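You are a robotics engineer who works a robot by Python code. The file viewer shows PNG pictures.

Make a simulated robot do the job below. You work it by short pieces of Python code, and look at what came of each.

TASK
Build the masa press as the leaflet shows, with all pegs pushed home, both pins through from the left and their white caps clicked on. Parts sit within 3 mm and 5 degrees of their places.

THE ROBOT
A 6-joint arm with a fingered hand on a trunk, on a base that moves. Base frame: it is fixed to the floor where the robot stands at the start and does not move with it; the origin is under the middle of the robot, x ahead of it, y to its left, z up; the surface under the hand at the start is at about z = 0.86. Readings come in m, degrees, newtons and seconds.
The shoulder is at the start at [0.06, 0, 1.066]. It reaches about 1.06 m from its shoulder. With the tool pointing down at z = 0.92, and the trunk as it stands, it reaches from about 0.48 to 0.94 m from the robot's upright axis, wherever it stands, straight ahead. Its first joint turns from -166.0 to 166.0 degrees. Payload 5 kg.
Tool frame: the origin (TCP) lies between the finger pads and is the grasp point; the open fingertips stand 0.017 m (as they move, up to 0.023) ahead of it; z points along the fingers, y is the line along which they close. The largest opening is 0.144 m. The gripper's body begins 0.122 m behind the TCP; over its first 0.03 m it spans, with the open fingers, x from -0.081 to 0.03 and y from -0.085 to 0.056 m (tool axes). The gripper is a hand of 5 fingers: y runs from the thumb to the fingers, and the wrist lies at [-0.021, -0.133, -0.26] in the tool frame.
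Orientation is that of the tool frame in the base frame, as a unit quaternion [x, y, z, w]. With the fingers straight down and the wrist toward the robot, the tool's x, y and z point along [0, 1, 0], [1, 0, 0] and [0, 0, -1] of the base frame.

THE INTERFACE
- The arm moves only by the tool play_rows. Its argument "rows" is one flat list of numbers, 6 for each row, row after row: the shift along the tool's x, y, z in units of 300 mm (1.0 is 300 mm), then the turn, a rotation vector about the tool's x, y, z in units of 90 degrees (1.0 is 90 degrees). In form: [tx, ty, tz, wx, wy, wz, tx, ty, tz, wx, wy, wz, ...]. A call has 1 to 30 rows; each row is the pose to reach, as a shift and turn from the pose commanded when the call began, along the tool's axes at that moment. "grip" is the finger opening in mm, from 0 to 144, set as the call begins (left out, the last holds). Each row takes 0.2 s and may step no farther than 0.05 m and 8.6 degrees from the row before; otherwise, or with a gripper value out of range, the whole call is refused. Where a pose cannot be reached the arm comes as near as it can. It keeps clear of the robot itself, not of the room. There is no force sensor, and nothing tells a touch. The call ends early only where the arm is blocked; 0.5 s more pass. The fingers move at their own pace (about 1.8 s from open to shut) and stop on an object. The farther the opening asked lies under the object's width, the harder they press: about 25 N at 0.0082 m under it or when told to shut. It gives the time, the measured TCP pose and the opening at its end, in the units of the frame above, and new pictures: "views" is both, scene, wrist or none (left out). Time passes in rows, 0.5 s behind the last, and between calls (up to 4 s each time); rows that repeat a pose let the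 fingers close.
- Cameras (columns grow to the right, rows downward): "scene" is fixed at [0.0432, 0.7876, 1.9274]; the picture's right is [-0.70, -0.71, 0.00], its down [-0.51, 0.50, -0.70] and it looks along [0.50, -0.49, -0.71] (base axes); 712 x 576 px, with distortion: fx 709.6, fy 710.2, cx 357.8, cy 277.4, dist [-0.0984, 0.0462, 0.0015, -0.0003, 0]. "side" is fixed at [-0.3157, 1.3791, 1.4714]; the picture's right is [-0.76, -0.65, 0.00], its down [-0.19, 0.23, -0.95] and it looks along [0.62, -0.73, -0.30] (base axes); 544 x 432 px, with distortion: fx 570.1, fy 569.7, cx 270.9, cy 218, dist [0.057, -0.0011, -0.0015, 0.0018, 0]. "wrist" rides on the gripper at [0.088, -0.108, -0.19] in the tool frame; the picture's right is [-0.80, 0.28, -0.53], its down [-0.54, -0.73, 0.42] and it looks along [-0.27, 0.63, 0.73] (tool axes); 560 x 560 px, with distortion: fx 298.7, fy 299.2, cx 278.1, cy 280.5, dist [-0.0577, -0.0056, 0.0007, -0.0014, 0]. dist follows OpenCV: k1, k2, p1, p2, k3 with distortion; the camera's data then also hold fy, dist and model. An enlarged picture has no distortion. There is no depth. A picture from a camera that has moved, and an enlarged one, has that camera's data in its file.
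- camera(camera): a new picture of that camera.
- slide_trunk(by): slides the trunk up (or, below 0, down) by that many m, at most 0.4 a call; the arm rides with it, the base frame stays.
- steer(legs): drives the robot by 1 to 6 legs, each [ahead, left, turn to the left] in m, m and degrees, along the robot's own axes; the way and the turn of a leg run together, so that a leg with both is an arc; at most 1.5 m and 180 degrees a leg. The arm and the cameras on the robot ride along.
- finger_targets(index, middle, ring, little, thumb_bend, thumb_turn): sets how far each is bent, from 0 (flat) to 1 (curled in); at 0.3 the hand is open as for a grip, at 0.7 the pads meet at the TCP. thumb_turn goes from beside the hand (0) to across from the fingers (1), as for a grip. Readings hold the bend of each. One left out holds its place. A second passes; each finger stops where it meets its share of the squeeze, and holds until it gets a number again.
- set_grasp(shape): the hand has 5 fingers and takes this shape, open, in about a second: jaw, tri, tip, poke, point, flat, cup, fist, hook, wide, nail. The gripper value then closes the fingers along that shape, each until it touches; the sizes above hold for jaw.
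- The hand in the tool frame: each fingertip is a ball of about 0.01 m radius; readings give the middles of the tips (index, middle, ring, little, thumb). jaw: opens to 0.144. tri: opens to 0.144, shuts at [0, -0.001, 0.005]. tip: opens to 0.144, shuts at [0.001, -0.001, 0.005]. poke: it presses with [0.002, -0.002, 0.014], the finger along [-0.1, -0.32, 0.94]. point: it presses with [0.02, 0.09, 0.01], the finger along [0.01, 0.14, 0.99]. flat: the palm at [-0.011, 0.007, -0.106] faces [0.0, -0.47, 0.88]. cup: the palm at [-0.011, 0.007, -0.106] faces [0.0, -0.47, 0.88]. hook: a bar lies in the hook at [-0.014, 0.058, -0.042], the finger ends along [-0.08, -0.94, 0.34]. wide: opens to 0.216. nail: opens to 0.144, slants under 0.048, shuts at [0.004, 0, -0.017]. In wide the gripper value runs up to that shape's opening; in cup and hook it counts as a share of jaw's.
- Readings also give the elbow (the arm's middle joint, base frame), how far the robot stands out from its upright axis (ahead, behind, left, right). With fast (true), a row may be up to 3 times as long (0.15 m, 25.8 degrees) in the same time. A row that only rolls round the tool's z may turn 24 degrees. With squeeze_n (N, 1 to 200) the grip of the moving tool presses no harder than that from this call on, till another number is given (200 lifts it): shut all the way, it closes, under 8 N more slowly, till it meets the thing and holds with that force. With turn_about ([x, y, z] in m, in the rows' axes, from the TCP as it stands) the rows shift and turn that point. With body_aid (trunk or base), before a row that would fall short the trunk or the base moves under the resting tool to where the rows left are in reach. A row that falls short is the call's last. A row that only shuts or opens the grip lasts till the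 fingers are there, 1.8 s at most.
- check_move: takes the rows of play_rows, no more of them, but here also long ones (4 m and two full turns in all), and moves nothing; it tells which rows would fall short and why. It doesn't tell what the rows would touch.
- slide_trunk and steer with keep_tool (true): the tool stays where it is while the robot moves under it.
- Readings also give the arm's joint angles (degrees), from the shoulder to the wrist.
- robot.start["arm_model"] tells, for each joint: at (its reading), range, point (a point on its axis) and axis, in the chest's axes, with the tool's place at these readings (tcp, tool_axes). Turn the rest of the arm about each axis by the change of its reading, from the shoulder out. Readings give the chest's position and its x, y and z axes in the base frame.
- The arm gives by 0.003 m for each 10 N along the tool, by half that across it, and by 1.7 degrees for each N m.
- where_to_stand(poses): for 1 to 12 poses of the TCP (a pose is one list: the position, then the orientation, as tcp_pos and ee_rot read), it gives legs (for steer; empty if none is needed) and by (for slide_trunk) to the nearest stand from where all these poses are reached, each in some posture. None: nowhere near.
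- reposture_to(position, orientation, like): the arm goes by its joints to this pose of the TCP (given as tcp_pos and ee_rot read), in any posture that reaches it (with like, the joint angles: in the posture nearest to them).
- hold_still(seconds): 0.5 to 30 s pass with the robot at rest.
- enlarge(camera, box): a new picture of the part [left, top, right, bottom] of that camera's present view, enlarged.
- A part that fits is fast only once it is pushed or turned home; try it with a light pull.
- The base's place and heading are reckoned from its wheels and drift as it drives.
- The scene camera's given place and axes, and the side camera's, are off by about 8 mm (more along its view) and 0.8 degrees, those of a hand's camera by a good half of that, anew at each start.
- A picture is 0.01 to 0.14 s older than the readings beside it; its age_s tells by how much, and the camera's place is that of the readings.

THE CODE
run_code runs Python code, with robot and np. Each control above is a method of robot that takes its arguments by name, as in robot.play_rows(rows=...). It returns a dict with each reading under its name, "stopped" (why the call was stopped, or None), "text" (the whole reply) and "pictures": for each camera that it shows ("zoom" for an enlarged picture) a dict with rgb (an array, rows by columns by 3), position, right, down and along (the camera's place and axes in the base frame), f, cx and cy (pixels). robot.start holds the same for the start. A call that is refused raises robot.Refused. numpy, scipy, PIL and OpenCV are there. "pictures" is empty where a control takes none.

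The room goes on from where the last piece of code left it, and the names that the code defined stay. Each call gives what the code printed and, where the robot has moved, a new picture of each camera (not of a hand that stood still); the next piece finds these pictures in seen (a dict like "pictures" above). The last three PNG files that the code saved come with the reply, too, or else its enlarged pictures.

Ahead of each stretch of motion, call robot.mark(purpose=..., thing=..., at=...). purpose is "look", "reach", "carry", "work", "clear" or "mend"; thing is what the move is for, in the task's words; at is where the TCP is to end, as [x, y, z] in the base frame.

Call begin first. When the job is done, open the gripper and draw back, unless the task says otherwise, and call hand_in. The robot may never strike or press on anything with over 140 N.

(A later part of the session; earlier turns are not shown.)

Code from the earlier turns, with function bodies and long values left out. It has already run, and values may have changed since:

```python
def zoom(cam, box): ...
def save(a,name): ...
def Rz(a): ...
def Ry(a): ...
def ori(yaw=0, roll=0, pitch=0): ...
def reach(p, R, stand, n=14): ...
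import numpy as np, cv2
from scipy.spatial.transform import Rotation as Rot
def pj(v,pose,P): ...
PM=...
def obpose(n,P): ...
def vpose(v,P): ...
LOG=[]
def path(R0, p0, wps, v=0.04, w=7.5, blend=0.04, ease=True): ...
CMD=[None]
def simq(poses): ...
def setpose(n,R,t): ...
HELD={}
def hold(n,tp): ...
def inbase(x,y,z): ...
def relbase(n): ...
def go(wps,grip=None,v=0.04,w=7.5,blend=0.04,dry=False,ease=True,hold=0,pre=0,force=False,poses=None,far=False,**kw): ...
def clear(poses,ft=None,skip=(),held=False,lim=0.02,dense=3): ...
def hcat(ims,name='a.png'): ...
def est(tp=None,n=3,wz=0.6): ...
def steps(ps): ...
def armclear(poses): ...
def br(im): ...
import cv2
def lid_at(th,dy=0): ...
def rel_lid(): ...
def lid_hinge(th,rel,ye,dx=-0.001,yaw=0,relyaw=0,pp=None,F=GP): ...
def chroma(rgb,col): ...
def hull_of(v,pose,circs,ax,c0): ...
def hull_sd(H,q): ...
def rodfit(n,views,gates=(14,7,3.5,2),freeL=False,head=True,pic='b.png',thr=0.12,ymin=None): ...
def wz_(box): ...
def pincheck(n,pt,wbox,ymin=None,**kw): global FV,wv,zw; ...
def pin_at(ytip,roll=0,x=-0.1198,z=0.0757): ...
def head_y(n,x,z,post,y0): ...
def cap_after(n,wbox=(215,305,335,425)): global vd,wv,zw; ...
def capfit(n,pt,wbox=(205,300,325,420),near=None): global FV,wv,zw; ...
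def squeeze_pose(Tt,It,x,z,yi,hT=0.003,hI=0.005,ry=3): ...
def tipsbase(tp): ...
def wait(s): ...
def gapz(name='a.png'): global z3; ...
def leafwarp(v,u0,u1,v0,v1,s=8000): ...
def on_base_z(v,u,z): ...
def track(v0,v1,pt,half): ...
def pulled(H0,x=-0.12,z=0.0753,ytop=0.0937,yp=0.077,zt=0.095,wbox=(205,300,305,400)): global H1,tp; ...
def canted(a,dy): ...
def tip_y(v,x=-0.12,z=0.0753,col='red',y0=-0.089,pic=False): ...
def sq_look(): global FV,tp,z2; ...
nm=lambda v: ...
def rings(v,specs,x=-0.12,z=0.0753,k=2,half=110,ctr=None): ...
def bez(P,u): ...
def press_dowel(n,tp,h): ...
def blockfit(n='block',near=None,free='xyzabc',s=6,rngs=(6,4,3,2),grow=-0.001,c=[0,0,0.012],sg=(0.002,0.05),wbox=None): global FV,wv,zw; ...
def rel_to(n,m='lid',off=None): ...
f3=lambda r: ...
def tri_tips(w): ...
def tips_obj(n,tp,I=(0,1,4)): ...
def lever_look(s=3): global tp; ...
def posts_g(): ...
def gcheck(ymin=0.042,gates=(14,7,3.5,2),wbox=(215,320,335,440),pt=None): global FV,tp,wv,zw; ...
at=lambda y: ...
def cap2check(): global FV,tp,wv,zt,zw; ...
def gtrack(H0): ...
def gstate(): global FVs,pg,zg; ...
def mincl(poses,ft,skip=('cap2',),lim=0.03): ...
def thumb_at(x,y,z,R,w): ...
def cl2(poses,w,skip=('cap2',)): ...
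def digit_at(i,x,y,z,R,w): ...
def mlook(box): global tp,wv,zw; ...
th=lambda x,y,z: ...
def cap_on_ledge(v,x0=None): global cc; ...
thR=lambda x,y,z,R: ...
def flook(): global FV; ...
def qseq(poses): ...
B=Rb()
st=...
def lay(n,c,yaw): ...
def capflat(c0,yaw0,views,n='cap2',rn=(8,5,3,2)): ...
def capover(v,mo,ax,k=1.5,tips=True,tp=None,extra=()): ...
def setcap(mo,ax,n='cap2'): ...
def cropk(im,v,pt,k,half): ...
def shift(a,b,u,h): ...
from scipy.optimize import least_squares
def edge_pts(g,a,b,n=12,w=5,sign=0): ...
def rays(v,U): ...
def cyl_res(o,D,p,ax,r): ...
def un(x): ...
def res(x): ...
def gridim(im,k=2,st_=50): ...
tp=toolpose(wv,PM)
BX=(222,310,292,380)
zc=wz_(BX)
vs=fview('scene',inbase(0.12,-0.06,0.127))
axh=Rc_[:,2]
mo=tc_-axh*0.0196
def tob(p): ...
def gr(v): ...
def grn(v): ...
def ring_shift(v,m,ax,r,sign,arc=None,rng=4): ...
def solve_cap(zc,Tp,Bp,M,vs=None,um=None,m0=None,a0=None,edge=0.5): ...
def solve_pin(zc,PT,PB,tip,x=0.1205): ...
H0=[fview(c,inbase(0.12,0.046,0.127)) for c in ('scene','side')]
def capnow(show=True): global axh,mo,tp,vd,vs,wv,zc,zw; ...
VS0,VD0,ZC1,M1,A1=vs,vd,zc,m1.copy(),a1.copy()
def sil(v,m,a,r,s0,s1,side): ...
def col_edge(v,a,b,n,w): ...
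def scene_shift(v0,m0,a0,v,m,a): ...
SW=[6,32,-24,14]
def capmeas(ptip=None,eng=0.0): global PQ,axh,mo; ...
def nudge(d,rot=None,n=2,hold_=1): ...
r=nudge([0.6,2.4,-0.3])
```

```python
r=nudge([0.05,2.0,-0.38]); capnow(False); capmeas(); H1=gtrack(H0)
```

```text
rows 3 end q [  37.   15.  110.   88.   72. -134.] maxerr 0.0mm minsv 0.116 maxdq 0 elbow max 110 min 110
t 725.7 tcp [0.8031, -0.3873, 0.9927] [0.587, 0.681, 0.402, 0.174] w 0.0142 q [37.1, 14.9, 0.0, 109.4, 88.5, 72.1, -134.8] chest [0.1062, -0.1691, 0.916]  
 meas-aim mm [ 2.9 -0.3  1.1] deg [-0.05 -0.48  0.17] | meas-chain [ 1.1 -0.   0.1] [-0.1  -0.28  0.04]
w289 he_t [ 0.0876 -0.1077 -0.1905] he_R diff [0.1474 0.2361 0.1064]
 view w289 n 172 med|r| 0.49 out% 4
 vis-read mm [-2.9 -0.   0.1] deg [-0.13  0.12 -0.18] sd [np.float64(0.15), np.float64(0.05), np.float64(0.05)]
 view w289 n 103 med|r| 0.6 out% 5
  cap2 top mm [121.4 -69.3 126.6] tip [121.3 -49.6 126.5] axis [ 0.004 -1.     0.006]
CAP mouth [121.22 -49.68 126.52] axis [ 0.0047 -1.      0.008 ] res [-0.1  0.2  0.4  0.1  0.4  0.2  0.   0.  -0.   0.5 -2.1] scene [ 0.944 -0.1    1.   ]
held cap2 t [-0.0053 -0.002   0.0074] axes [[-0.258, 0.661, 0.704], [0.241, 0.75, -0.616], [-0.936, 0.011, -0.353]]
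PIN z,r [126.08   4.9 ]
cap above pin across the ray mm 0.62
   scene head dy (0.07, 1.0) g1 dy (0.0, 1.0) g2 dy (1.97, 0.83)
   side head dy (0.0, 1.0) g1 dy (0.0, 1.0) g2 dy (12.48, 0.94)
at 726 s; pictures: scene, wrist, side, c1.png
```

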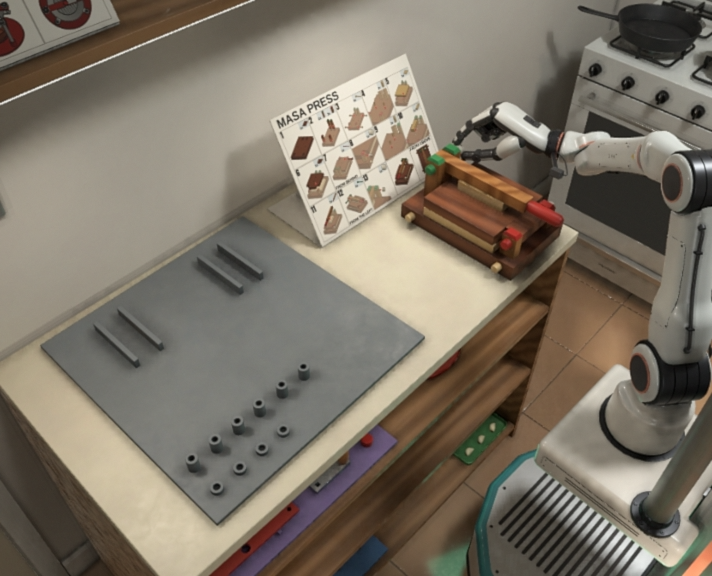

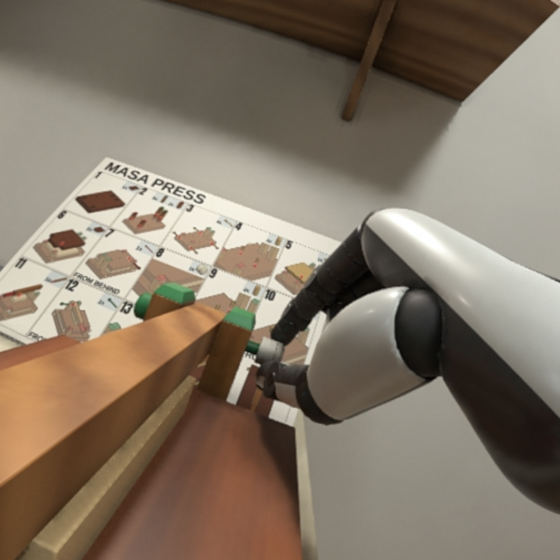

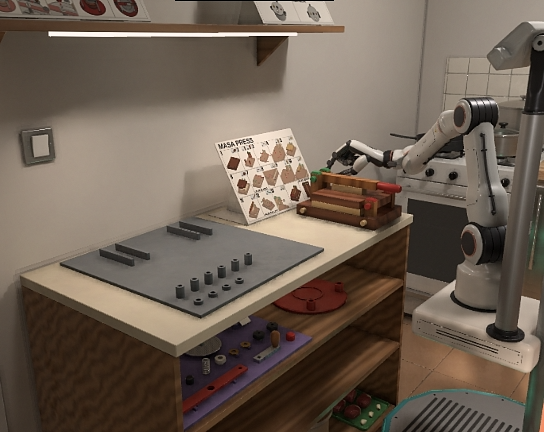

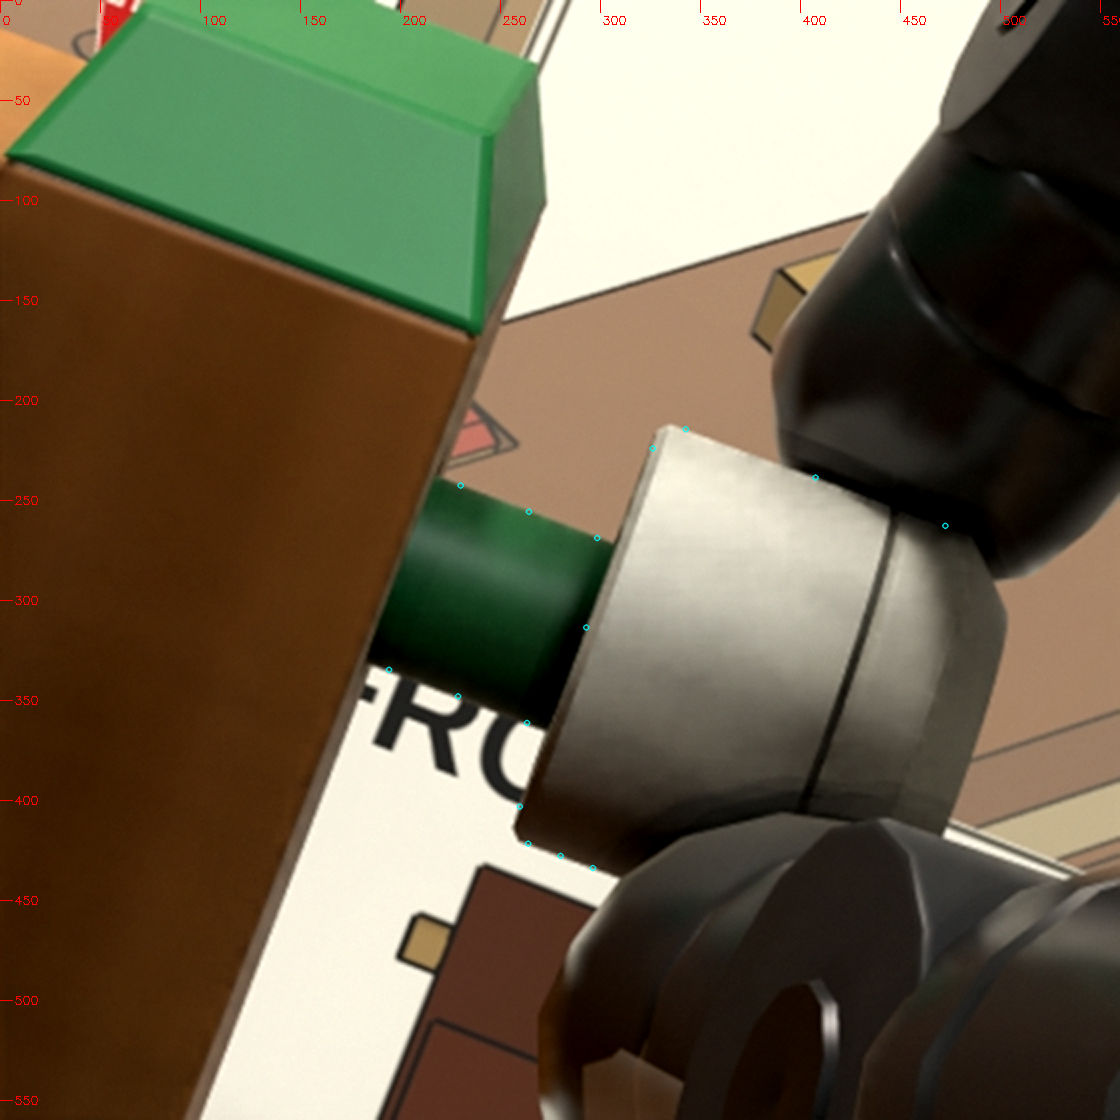

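```python
r=nudge([-0.5,1.9,-0.4]); capnow(False); capmeas(); H1=gtrack(H0)
```

```text
rows 3 end q [  37.   14.  110.   88.   72. -135.] maxerr 0.0mm minsv 0.116 maxdq 1 elbow max 110 min 110
t 726.5 tcp [0.8012, -0.385, 0.9919] [0.587, 0.681, 0.402, 0.174] w 0.0142 q [37.0, 14.8, 0.0, 109.7, 88.8, 72.1, -135.1] chest [0.1062, -0.1691, 0.916]  
 meas-aim mm [1.5 0.  0.7] deg [-0.05 -0.48  0.17] | meas-chain [-0.4  0.1 -0.3] [-0.09 -0.26  0.03]
w290 he_t [ 0.0851 -0.1081 -0.1893] he_R diff [0.0338 0.0521 0.1086]
 view w290 n 176 med|r| 0.48 out% 4
 vis-read mm [-1.5 -0.7 -0. ] deg [-0.13  0.09 -0.2 ] sd [np.float64(0.16), np.float64(0.05), np.float64(0.05)]
 view w290 n 107 med|r| 0.6 out% 4
  cap2 top mm [120.8 -67.6 125.7] tip [120.7 -48.  125.6] axis [ 0.0044 -1.      0.0083]
CAP mouth [120.34 -48.05 125.68] axis [ 0.0039 -1.      0.0071] res [-0.   0.1  0.3 -0.   0.2  0.2  0.1 -0.  -0.2  0.4 -1.9] scene [0.878 0.5   1.1  ]
held cap2 t [-0.0051 -0.0022  0.0071] axes [[-0.259, 0.661, 0.704], [0.24, 0.75, -0.616], [-0.936, 0.01, -0.353]]
PIN z,r [125.98   4.9 ]
cap above pin across the ray mm -0.33
   scene head dy (0.17, 1.0) g1 dy (0.0, 1.0) g2 dy (3.18, 0.66)
   side head dy (0.08, 1.0) g1 dy (0.0, 1.0) g2 dy (11.73, 0.94)
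at 727 s; pictures: scene, wrist, side, c1.png
```

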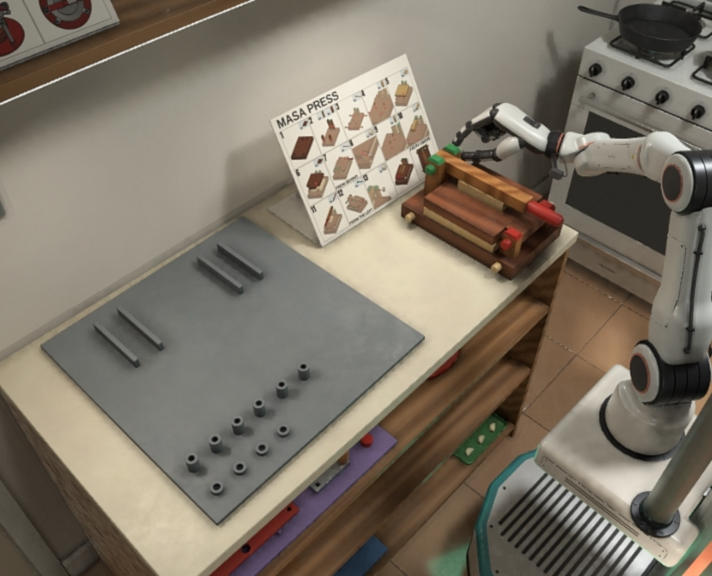

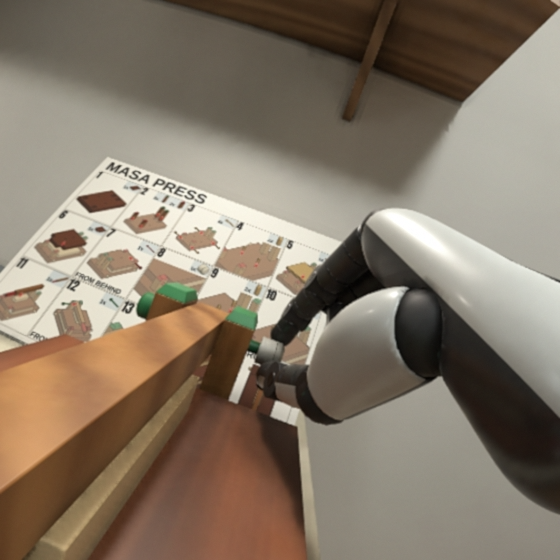

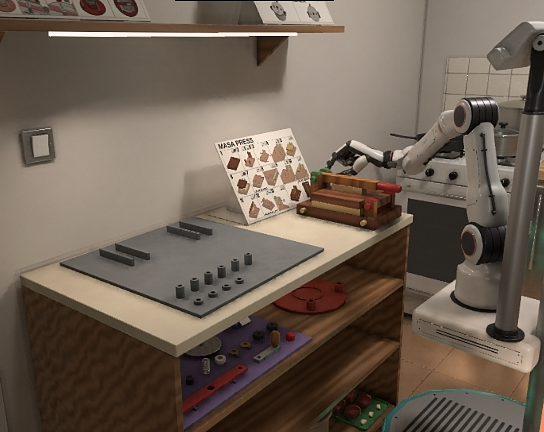

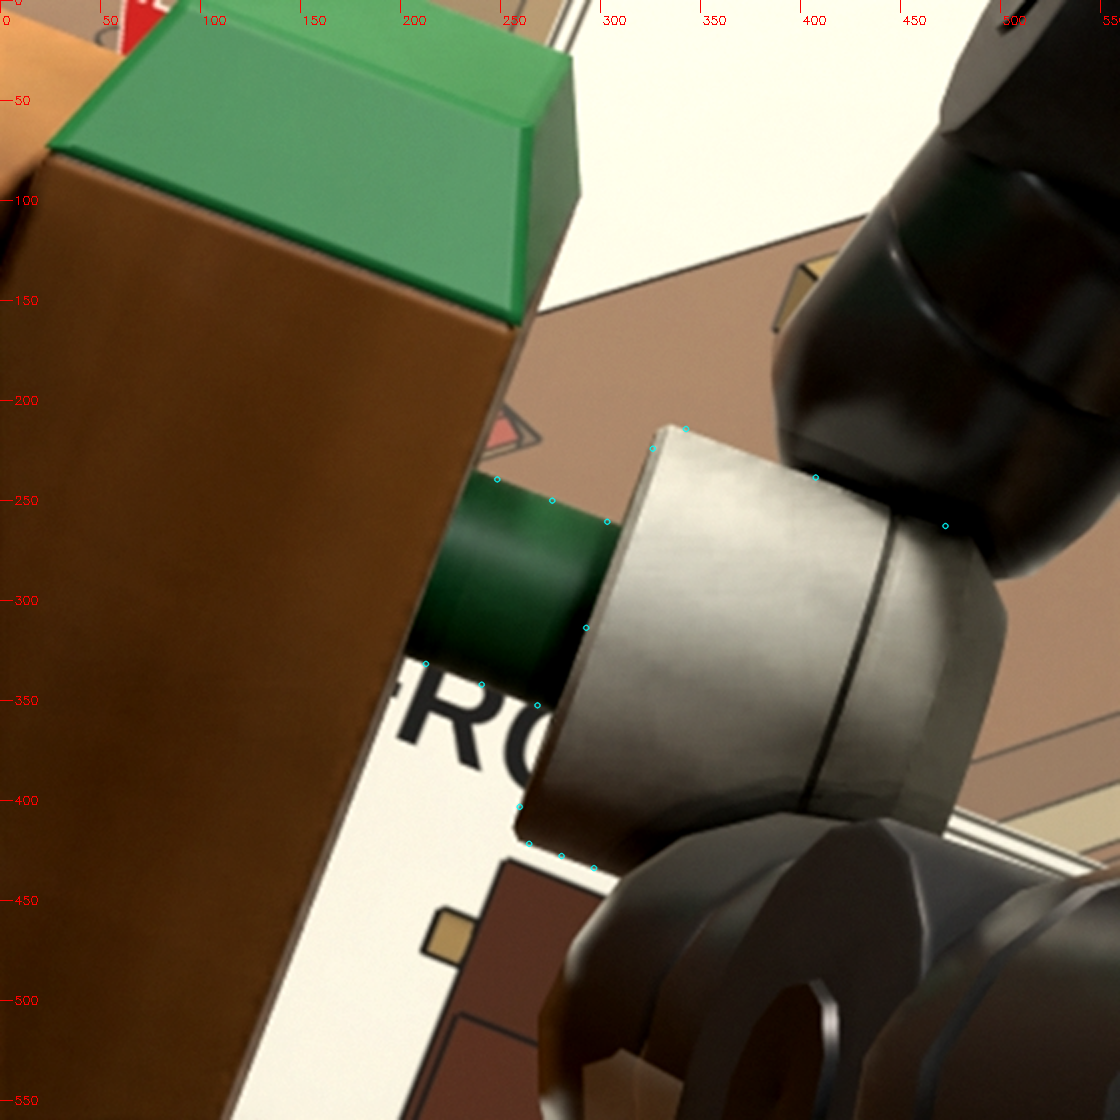

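```python
r=nudge([0.1,3.0,0.45]); capnow(False); capmeas(); H1=gtrack(H0)
```

```text
rows 3 end q [  37.   14.  110.   89.   72. -135.] maxerr 0.0mm minsv 0.116 maxdq 1 elbow max 110 min 110
t 727.2 tcp [0.8025, -0.382, 0.9916] [0.587, 0.681, 0.401, 0.175] w 0.0142 q [36.7, 14.4, 0.0, 110.2, 89.2, 71.8, -135.2] chest [0.1062, -0.169, 0.916]  
 meas-aim mm [ 2.6  0.1 -0.1] deg [-0.2 -0.5  0.1] | meas-chain [ 0.8  0.1 -1.1] [-0.22 -0.26 -0.03]
w291 he_t [ 0.0864 -0.1092 -0.1917] he_R diff [-0.0087  0.2532  0.1185]
 view w291 n 173 med|r| 0.46 out% 2
 vis-read mm [-2.7  0.   0.3] deg [ 0.    0.13 -0.16] sd [np.float64(0.17), np.float64(0.05), np.float64(0.05)]
 view w291 n 114 med|r| 0.6 out% 4
  cap2 top mm [120.5 -63.9 125.9] tip [120.5 -44.3 125.8] axis [ 0.0035 -1.      0.0073]
CAP mouth [120.59 -44.31 125.74] axis [ 0.0032 -1.      0.0057] res [-0.1  0.1  0.3  0.1  0.3  0.1 -0.1  0.   0.1  0.3 -1.2] scene [ 0.581 -0.4    0.6  ]
held cap2 t [-0.0052 -0.0021  0.0072] axes [[-0.259, 0.661, 0.704], [0.238, 0.75, -0.617], [-0.936, 0.008, -0.352]]
PIN z,r [126.02   4.89]
cap above pin across the ray mm -0.24
   scene head dy (0.17, 1.0) g1 dy (0.0, 1.0) g2 dy (6.54, 0.49)
   side head dy (0.08, 1.0) g1 dy (0.0, 1.0) g2 dy (8.01, 0.94)
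at 727 s; pictures: scene, wrist, side, c1.png
```

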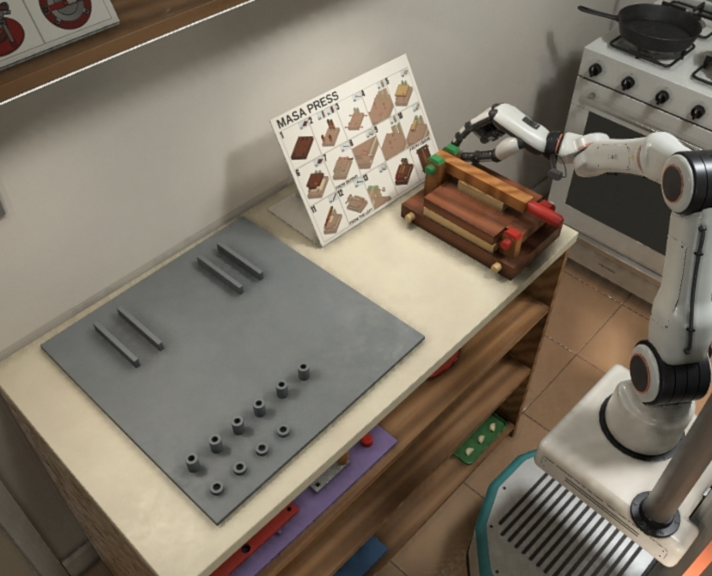

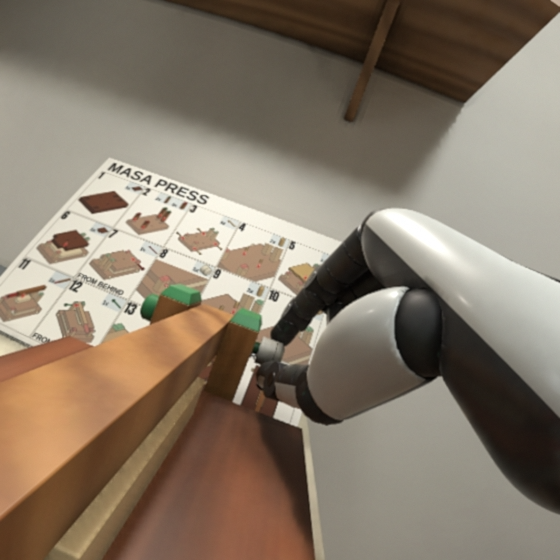

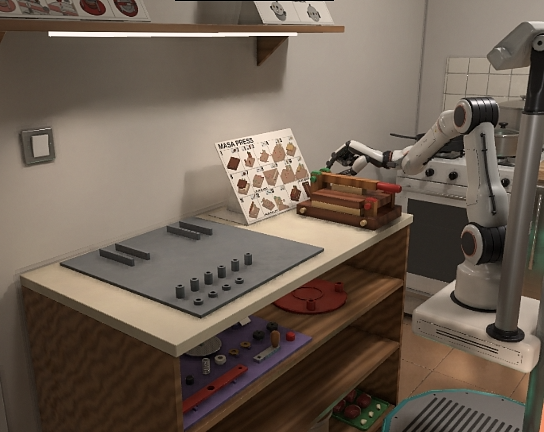

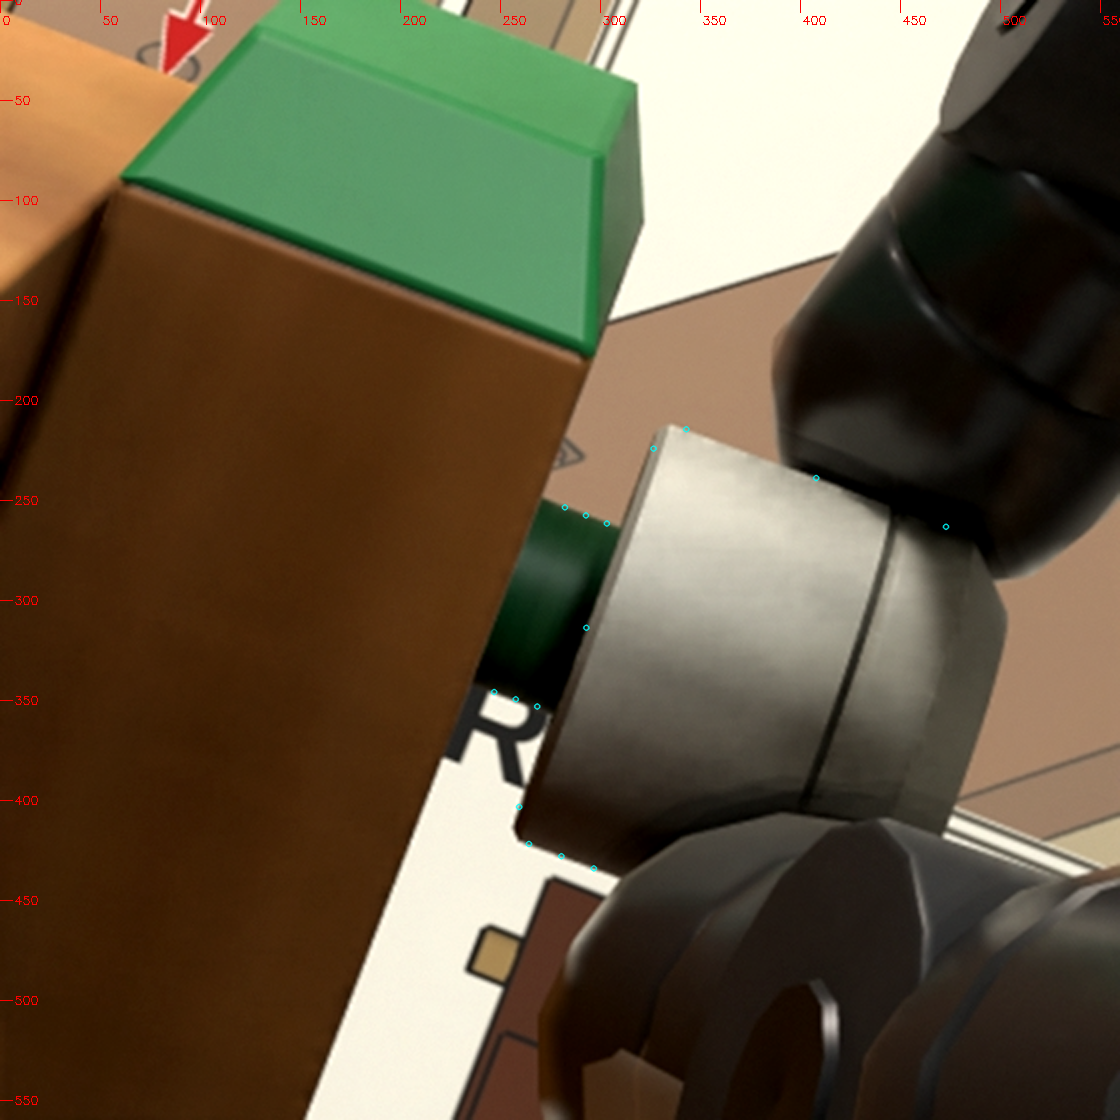

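```python
robot.mark(purpose='work',thing='white cap onto the green pin',at=[float(x) for x in CMD[0][1]+B@[0,0.0032,0]])
r=nudge([0.0,3.2,0.25]); capnow(False); SW=[12,32,-24,14]
try: capmeas()
except Exception as e: print(e); save(gridim(zc['rgb']),'c1.png')
H1=gtrack(H0)
```

```text
rows 3 end q [  37.   14.  111.   89.   71. -135.] maxerr 0.0mm minsv 0.115 maxdq 0 elbow max 111 min 111
t 727.9 tcp [0.8017, -0.3793, 0.9923] [0.587, 0.681, 0.402, 0.174] w 0.0142 q [36.4, 14.1, 0.0, 110.4, 89.4, 71.5, -135.1] chest [0.1062, -0.169, 0.916]  
 meas-aim mm [ 1.8 -0.4  0.4] deg [-0.05 -0.48  0.17] | meas-chain [-0.  -0.4 -0.6] [-0.07 -0.23  0.03]
w292 he_t [ 0.088  -0.1085 -0.1893] he_R diff [0.0541 0.1586 0.0689]
 view w292 n 172 med|r| 0.47 out% 2
 vis-read mm [-1.3  0.4  0.8] deg [-0.12  0.11 -0.19] sd [np.float64(0.19), np.float64(0.05), np.float64(0.05)]
 view w292 n 113 med|r| 0.61 out% 4
  cap2 top mm [121.3 -60.9 127. ] tip [121.2 -41.3 126.9] axis [ 0.0039 -1.      0.0052]
CAP mouth [121.08 -41.22 126.81] axis [ 0.0069 -0.9999  0.0108] res [ 0.5  0.2 -0.2 -0.2 -0.5  0.3  1.   0.1 -0.1  0.6 -2.5] scene [ 0.623 -0.3    1.4  ]
held cap2 t [-0.0051 -0.0021  0.0072] axes [[-0.256, 0.661, 0.705], [0.244, 0.75, -0.615], [-0.935, 0.014, -0.353]]
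   scene head dy (0.24, 0.99) g1 dy (0.0, 1.0) g2 dy (-0.63, 0.44)
   side head dy (0.08, 1.0) g1 dy (0.0, 1.0) g2 dy (11.39, 0.91)
at 728 s; pictures: scene, wrist, side, c1.png
```

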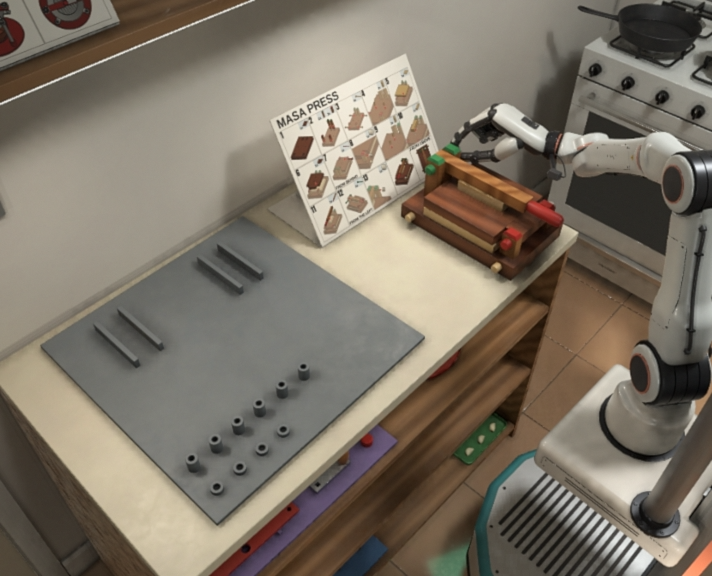

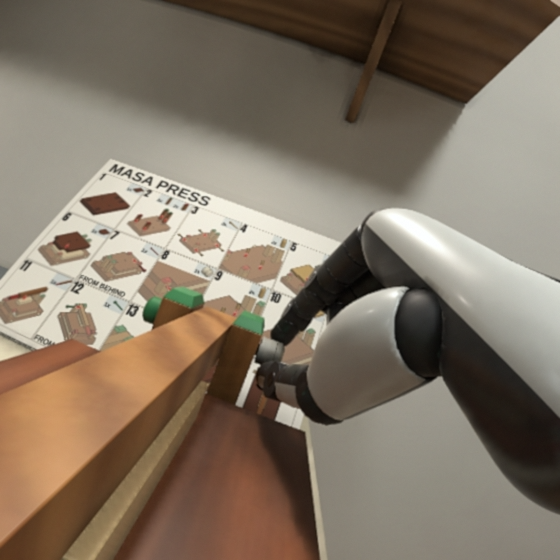

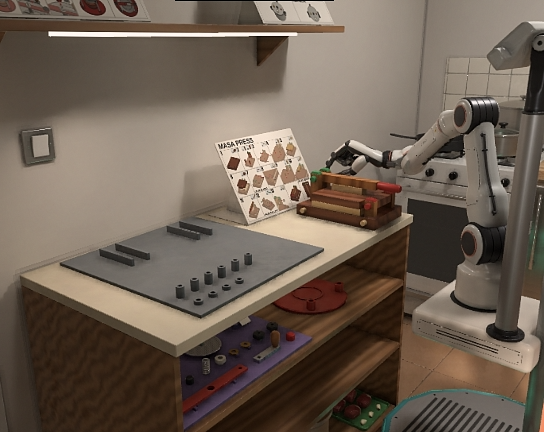

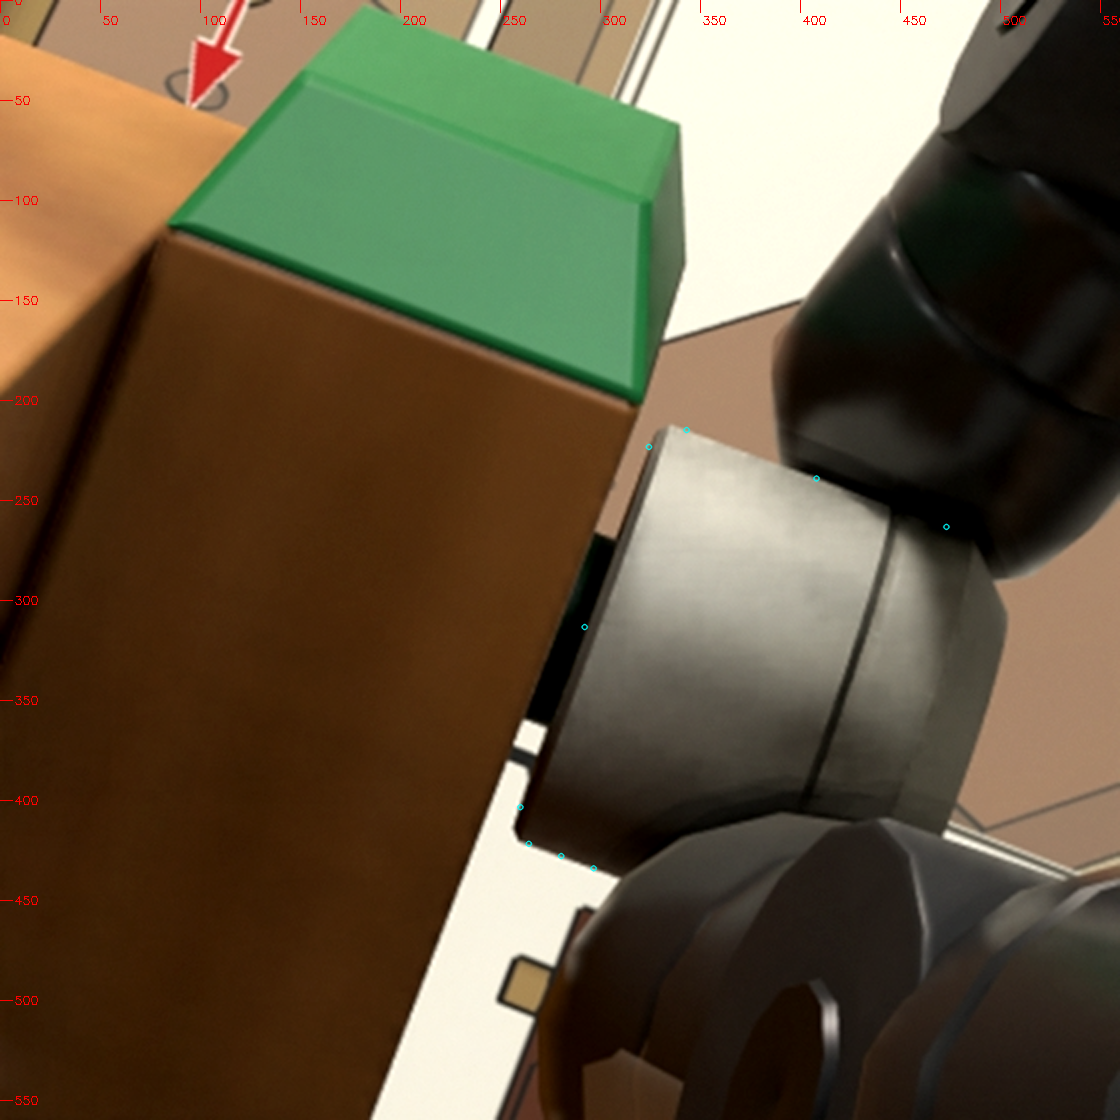

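```python
r=nudge([-0.3,1.2,-0.4]); capnow(False); save(gridim(zc['rgb']),'c1.png')
H1=gtrack(H0)
```

```text
rows 3 end q [  37.   14.  111.   89.   71. -135.] maxerr 0.0mm minsv 0.115 maxdq 1 elbow max 111 min 111
t 728.6 tcp [0.8018, -0.378, 0.9937] [0.587, 0.681, 0.401, 0.175] w 0.0142 q [36.3, 13.9, 0.0, 110.8, 89.6, 71.5, -135.4] chest [0.1062, -0.1691, 0.916]  
 meas-aim mm [ 2.2 -0.3  2.2] deg [-0.2 -0.5  0.1] | meas-chain [ 0.4 -0.2  1.1] [-0.2  -0.23 -0.03]
w293 he_t [ 0.088  -0.1099 -0.1884] he_R diff [0.1408 0.3792 0.0082]
 view w293 n 179 med|r| 0.47 out% 2
 vis-read mm [-2.2  0.7 -1.3] deg [ 0.    0.1  -0.12] sd [np.float64(0.18), np.float64(0.05), np.float64(0.05)]
 view w293 n 124 med|r| 0.6 out% 2
  cap2 top mm [120.4 -59.2 126.3] tip [120.3 -39.5 126.1] axis [ 0.0069 -0.9999  0.0112]
   scene head dy (1.19, 0.95) g1 dy (0.0, 1.0) g2 dy (-0.8, 0.44)
   side head dy (1.11, 0.97) g1 dy (0.0, 1.0) g2 dy (9.7, 0.94)
at 729 s; pictures: scene, wrist, side, c1.png
```

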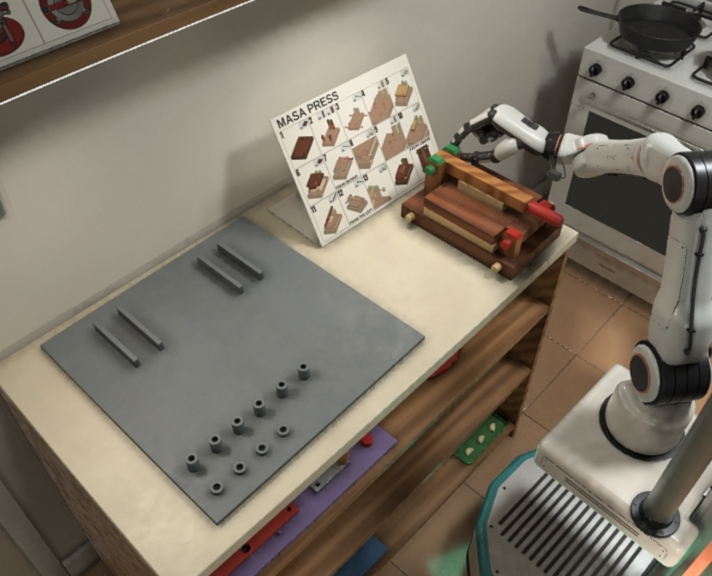

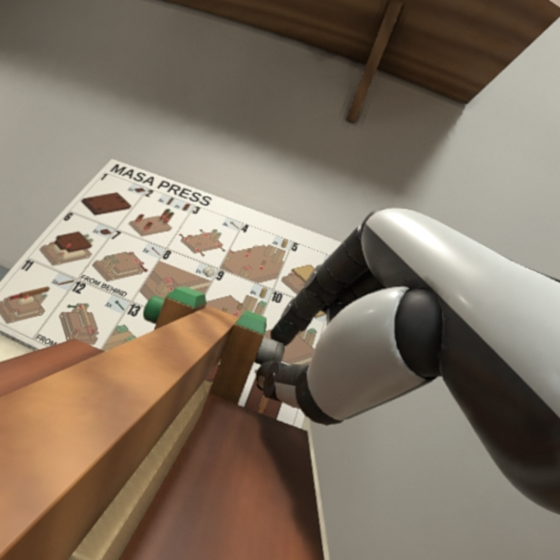

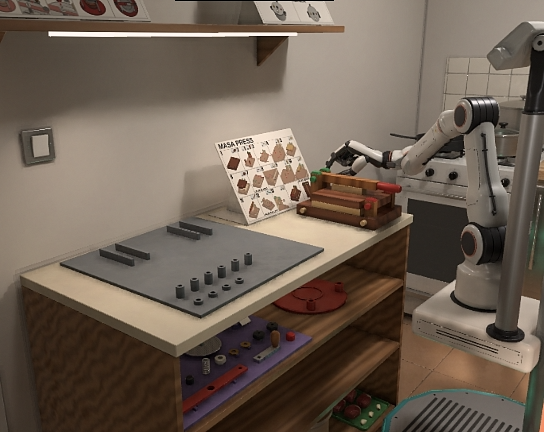

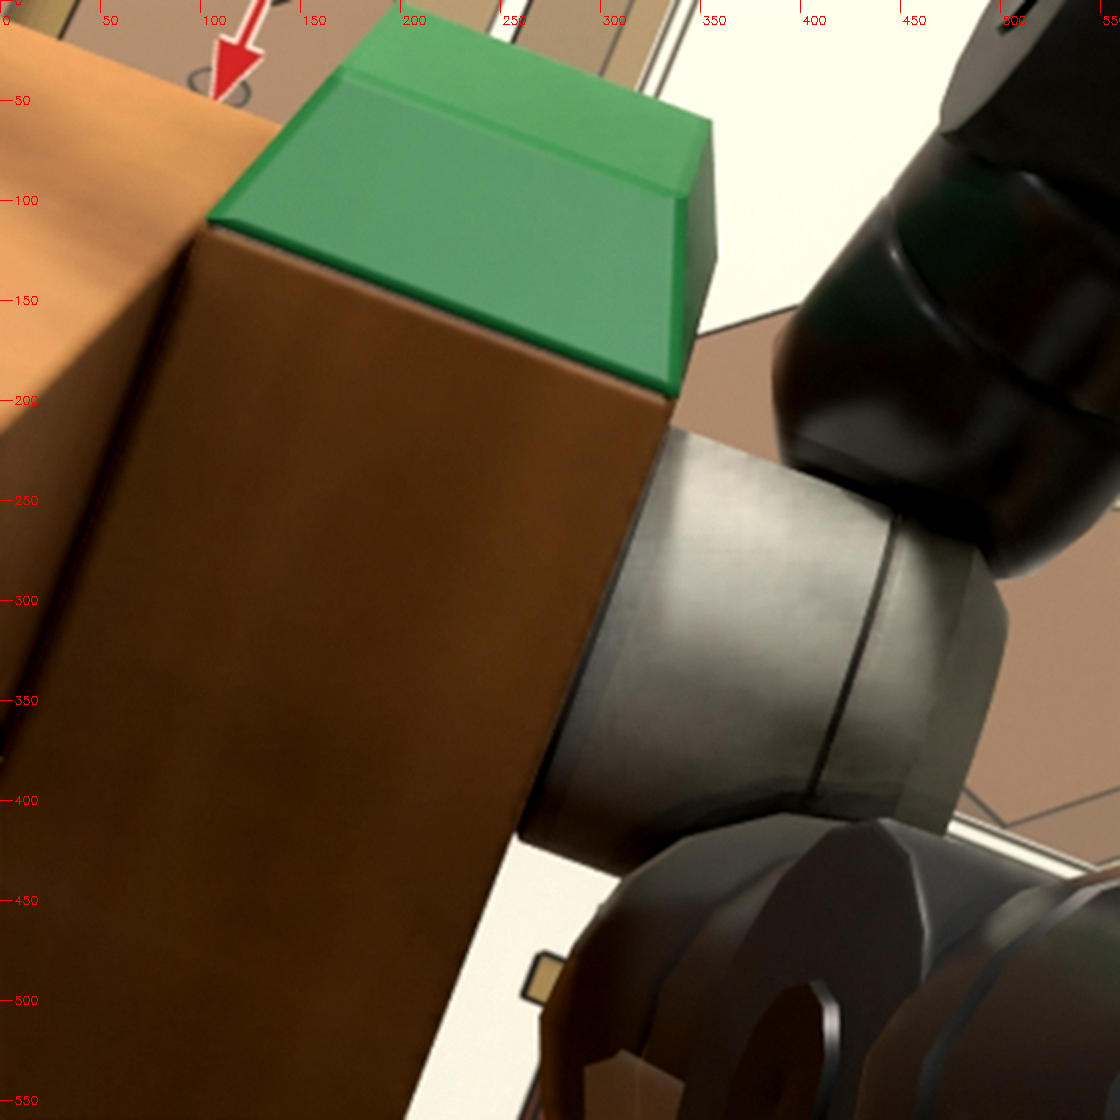

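```python
R0,p0=CMD[0]
robot.mark(purpose='clear',thing='white cap on the green pin',at=[float(x) for x in p0])
r=go(None,poses=[(p0,R0)]*2,grip=27,squeeze_n=200); print(r['fingertips'][0],r['fingertips'][4])
zc2=zoom('wrist',BX); H1=gtrack(H0); hcat([br(zc['rgb']),br(zc2['rgb'])],'c1.png')
```

```text
rows 2 end q [  37.   14.  111.   89.   71. -135.] maxerr 0.0mm minsv 0.115 maxdq 1 elbow max 111 min 111
t 730.3 tcp [0.8019, -0.378, 0.9936] [0.587, 0.681, 0.402, 0.174] w 0.0288 q [36.3, 14.0, 0.0, 110.7, 89.5, 71.5, -135.3] chest [0.1062, -0.1691, 0.916]  
 meas-aim mm [ 2.3 -0.3  2.1] deg [-0.05 -0.48  0.17] | meas-chain [ 0.5 -0.1  1. ] [-0.06 -0.2   0.03]
[0.0012, 0.0257, 0.0044] [-0.0004, -0.0252, 0.0038]
   scene head dy (1.19, 0.95) g1 dy (0.0, 1.0) g2 dy (-2.56, 0.95)
   side head dy (1.35, 0.96) g1 dy (0.0, 1.0) g2 dy (-19.0, 0.59)
at 730 s; pictures: scene, wrist, side, c1.png
```

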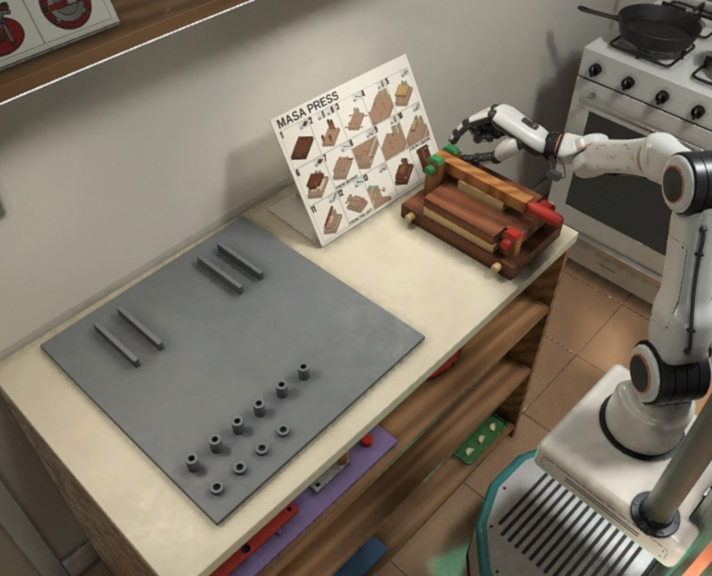

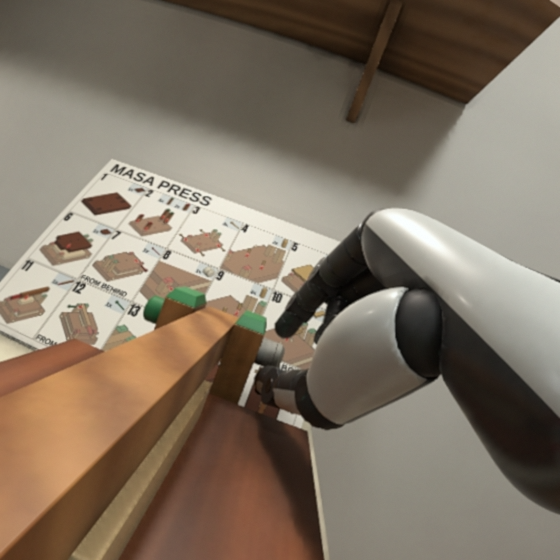

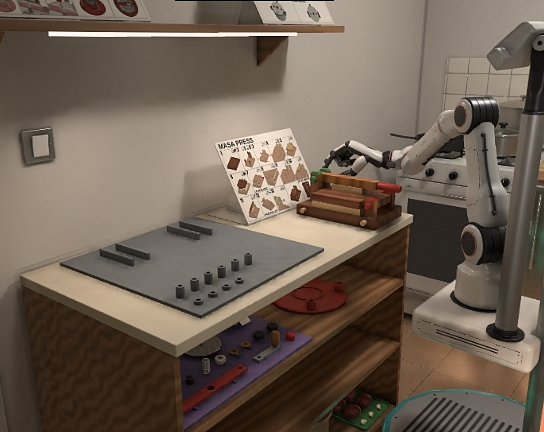

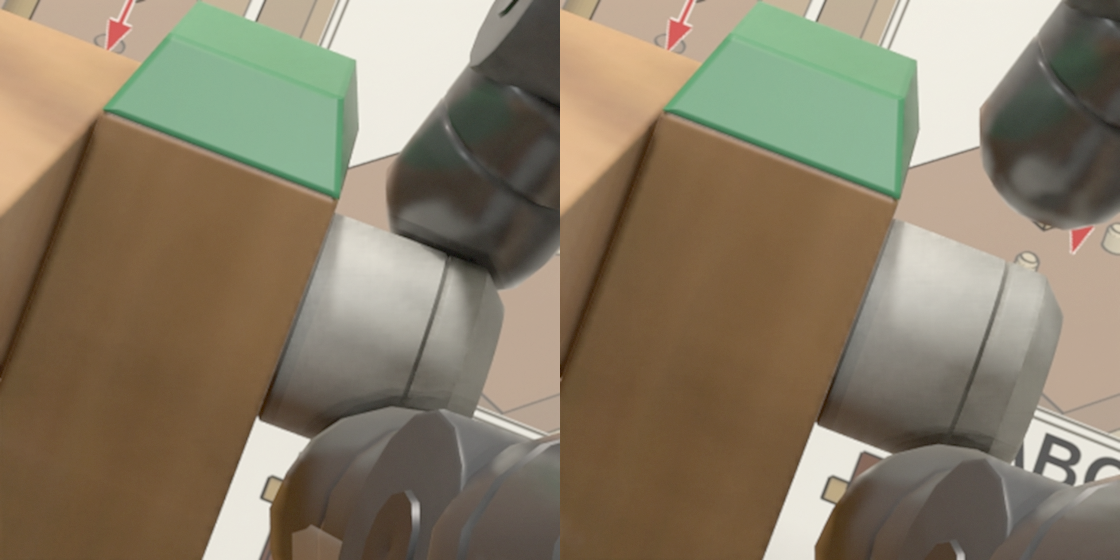

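```python
setcap(inbase(0.1205,-0.0397,0.1256),-B[:,1]); HELD.clear()
Rp,tp_=obpose('gpin',PM); print(relbase('gpin')[1]); setpose('gpin',Rp,inbase(0.1205,0.0562,0.1260))
ww=[(l['width'],l['fingertips'][0],l['fingertips'][4]) for l in LOG if l.get('shape')=='tip' and l['width']>0.06]; print(ww[-12:])
def tipsw(w):
    h=w/2+0.0105; s=np.clip((w-0.03)/0.114,0,1)
    return [[0.001+0.008*s,h,0.0055],[-0.0134,-0.0052,-0.067],[-0.0344,-0.0096,-0.0795],[-0.0517,-0.0126,-0.0879],[0,-h,0.0035]]
for yaw in (90,-90):
  for pit in (-6,0,6,12):
    for rl in (0,):
        R=B@Rz(yaw)@ori(0,rl,pit); p=inbase(0.1205,-0.0015,0.126)-R@np.array([0.0035,0,0.0045])
        print(yaw,pit,clear([(p,R)],ft=tipsw(0.1155),skip=('cap2','gpin'),lim=0.03),f3(reach(p,R,st)))
```

```text
[0.1205 0.055  0.1262]
[(0.1217, [-0.0003, 0.067, 0.0062], [0.0005, -0.0688, 0.0054]), (0.1217, [-0.0003, 0.067, 0.0062], [0.0005, -0.0688, 0.0054]), (0.1217, [-0.0003, 0.067, 0.0062], [0.0005, -0.0688, 0.0054]), (0.1183, [-0.0001, 0.0657, 0.0062], [-0.0012, -0.0689, 0.0042]), (0.1342, [0.0005, 0.0754, 0.0053], [0.0002, -0.078, 0.003]), (0.1352, [0.0014, 0.0761, 0.0054], [0.001, -0.0817, 0.0026]), (0.1346, [-0.0001, 0.079, 0.0048], [-0.0004, -0.08, 0.0029]), (0.1347, [-0.0001, 0.079, 0.0048], [-0.0004, -0.08, 0.0029]), (0.136, [-0.0001, 0.079, 0.0048], [-0.0001, -0.0802, 0.004]), (0.136, [-0.0001, 0.079, 0.0048], [-0.0001, -0.0802, 0.004]), (0.136, [-0.0001, 0.079, 0.0048], [0.0004, -0.0811, 0.0046]), (0.1346, [-0.0001, 0.079, 0.0048], [-0.001, -0.0796, 0.0029])]
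90 -6 [(-0.3, 'g1', 'middle', 0), (12.4, 'lever', 'middle', 0), (15.8, 'g2', 'thumbtip', 0), (24.8, 'lid', 'indextip', 0)] ([17, 55, 17, -24, 146, -154], 0.029, 0.009)
90 0 [(2.9, 'g1', 'middle', 0), (13.9, 'lever', 'middle', 0), (17.0, 'g2', 'thumbtip', 0)] ([19, 58, 13, -21, 151, -157], 0.032, 0.013)
90 6 [(6.3, 'g1', 'middle', 0), (14.2, 'g2', 'middle', 0), (15.4, 'lever', 'middle', 0)] ([21, 61, 10, -20, 156, -160], 0.032, 0.017)
90 12 [(8.6, 'g1', 'middle', 0), (11.1, 'g2', 'middle', 0), (15.3, 'lever', 'middle', 0), (25.4, 'lid', 'thumbtip', 0)] ([23, 65, 6, -18, 161, -162], 0.033, 0.01)
-90 -6 [(0.8, 'g2', 'middle', 0), (11.9, 'g1', 'thumbtip', 0), (13.3, 'lever', 'middle', 0), (29.5, 'lid', 'indextip', 0)] ([0, 30, 57, -67, 110, 51], 0.0, 0.065)
-90 0 [(3.4, 'g2', 'middle', 0), (12.8, 'g1', 'thumbtip', 0), (14.3, 'lever', 'middle', 0)] ([-2, 30, 60, -72, 109, 54], 0.0, 0.069)
-90 6 [(6.3, 'g2', 'middle', 0), (13.7, 'g1', 'thumbtip', 0), (15.4, 'lever', 'middle', 0), (25.6, 'lid', 'thumbtip', 0)] ([-5, 30, 62, -78, 109, 57], 0.0, 0.072)
-90 12 [(8.5, 'g2', 'middle', 0), (13.9, 'g1', 'middle', 0), (15.3, 'lever', 'middle', 0), (20.1, 'lid', 'thumbtip', 0)] ([-7, 30, 65, -84, 110, 61], 0.0, 0.075)
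at 730 s; pictures: none, as the robot has not moved
```

```python
def tipsw(w):
    h=w/2+0.0105
    return [[0.0003,h,0.0055],[-0.0134,-0.0052,-0.067],[-0.0344,-0.0096,-0.0795],[-0.0517,-0.0126,-0.0879],[0,-h,0.004]]
for a in (-20,-30,-40,-50):
  for pit in (0,6):
        R=B@Ry(a)@Rz(90)@ori(0,0,pit); p=inbase(0.1205,-0.0015,0.126)-R@np.array([0.0,0,0.0045])
        print(a,pit,clear([(p,R)],ft=tipsw(0.1155),skip=('cap2','gpin'),lim=0.03),f3(reach(p,R,st)))
print([(l['width'],l['fingertips'],l['bend']) for l in LOG if l.get('shape')=='tip' and l['width']>0.11][-1])
```

```text
-20 0 [(4.3, 'g1', 'middle', 0), (16.0, 'g2', 'thumbtip', 0), (16.2, 'lever', 'middle', 0)] ([23, 33, 56, 5, 111, -158], 0.0, 0.072)
-20 6 [(7.7, 'g1', 'middle', 0), (15.1, 'g2', 'middle', 0), (17.5, 'lever', 'middle', 0), (29.9, 'lid', 'thumbtip', 0)] ([25, 37, 52, 7, 118, -162], 0.0, 0.068)
-30 0 [(3.6, 'g1', 'middle', 0), (15.4, 'lever', 'middle', 0), (15.5, 'g2', 'thumbtip', 0)] ([24, 25, 71, 17, 98, -163], 0.0, 0.091)
-30 6 [(6.7, 'g1', 'middle', 0), (14.4, 'g2', 'middle', 0), (16.6, 'lever', 'middle', 0)] ([26, 29, 67, 17, 106, -168], 0.0, 0.087)
-40 0 [(1.9, 'g1', 'middle', 0), (13.2, 'lever', 'middle', 0), (15.4, 'g2', 'thumb', 0)] ([26, 19, 82, 28, 88, -172], 0.002, 0.103)
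-40 6 [(5.1, 'g1', 'middle', 0), (13.3, 'g2', 'middle', 0), (14.4, 'lever', 'middle', 0)] ([28, 23, 78, 27, 97, -172], 0.03, 0.101)
-50 0 [(1.8, 'g1', 'middle', 0), (9.9, 'lever', 'middle', 0), (15.8, 'g2', 'thumbtip', 0)] ([28, 14, 92, 39, 82, -172], 0.065, 0.112)
-50 6 [(5.4, 'g1', 'middle', 0), (10.9, 'lever', 'middle', 0), (13.5, 'g2', 'middle', 0)] ([30, 19, 88, 37, 91, -172], 0.091, 0.111)
(0.1346, [[-0.0001, 0.079, 0.0048], [-0.0119, -0.0053, -0.0658], [-0.0369, -0.0108, -0.0778], [-0.0511, -0.0124, -0.0883], [-0.001, -0.0796, 0.0029]], [0.31, 0.93, 0.95, 0.96, 0.34, 0.97])
at 730 s; pictures: none, as the robot has not moved
```

```python
CMD[0]=est(tp); R0,p0=CMD[0]
Rq=B@Ry(-22)@Rz(90)@ori(0,0,2); PQ0=np.array([0.0,0,0.0047]); Pq=inbase(0.1205,-0.0015,0.126)-Rq[:,2]*0.0022; pq=Pq-Rq@PQ0
from scipy.spatial.transform import Slerp
SL=Slerp([0,1],Rot.from_matrix([R0,Rq]))
p1=p0-R0[:,2]*0.022+B@[0,-0.006,0.002]
w=[(p1,R0),(inbase(0.098,-0.066,0.178),SL(0.2).as_matrix()),(inbase(0.10,-0.02,0.19),SL(0.8).as_matrix()),(pq-Rq[:,2]*0.045,Rq),(pq-Rq[:,2]*0.02,Rq)]
ps=path(R0,p0,w,0.03,7.5,0.02); print(len(ps),steps(ps),simq(ps)[0],armclear(ps))
for i,pr in enumerate(ps):
    wd=min(0.136,0.029+0.08*(0.2*(i+1)+0.25)); print(i,round(wd*1000),clear([pr],ft=tipsw(wd),lim=0.015))
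```

```text
est-vis mm [ 0.3 -0.2 -0. ] deg [0.03 0.03 0.01]
16 (array([11., 16., 12., 11.,  7.,  6.,  6.,  6.,  6.,  6.,  6.,  6.,  8., 10., 15., 11.]), array([0. , 2.8, 6.6, 7. , 7. , 7. , 7. , 7. , 7. , 7. , 7. , 7. , 7. , 6.7, 2.9, 0. ])) rows 16 end q [  24.   31.   57.    6.  114. -160.] maxerr 0.0mm minsv 0.072 maxdq 8 elbow max 111 min 56 {}
0 65 [(5.8, 'lid', 'thumbtip', 0)]
1 81 [(12.1, 'lid', 'thumbtip', 0)]
2 97 []
3 113 []
4 129 []
5 136 []
6 136 []
7 136 []
8 136 []
9 136 []
10 136 []
11 136 []
12 136 []
13 136 []
14 136 []
15 136 [(14.2, 'gpin', 'indextip', 0)]
at 730 s; pictures: none, as the robot has not moved
```

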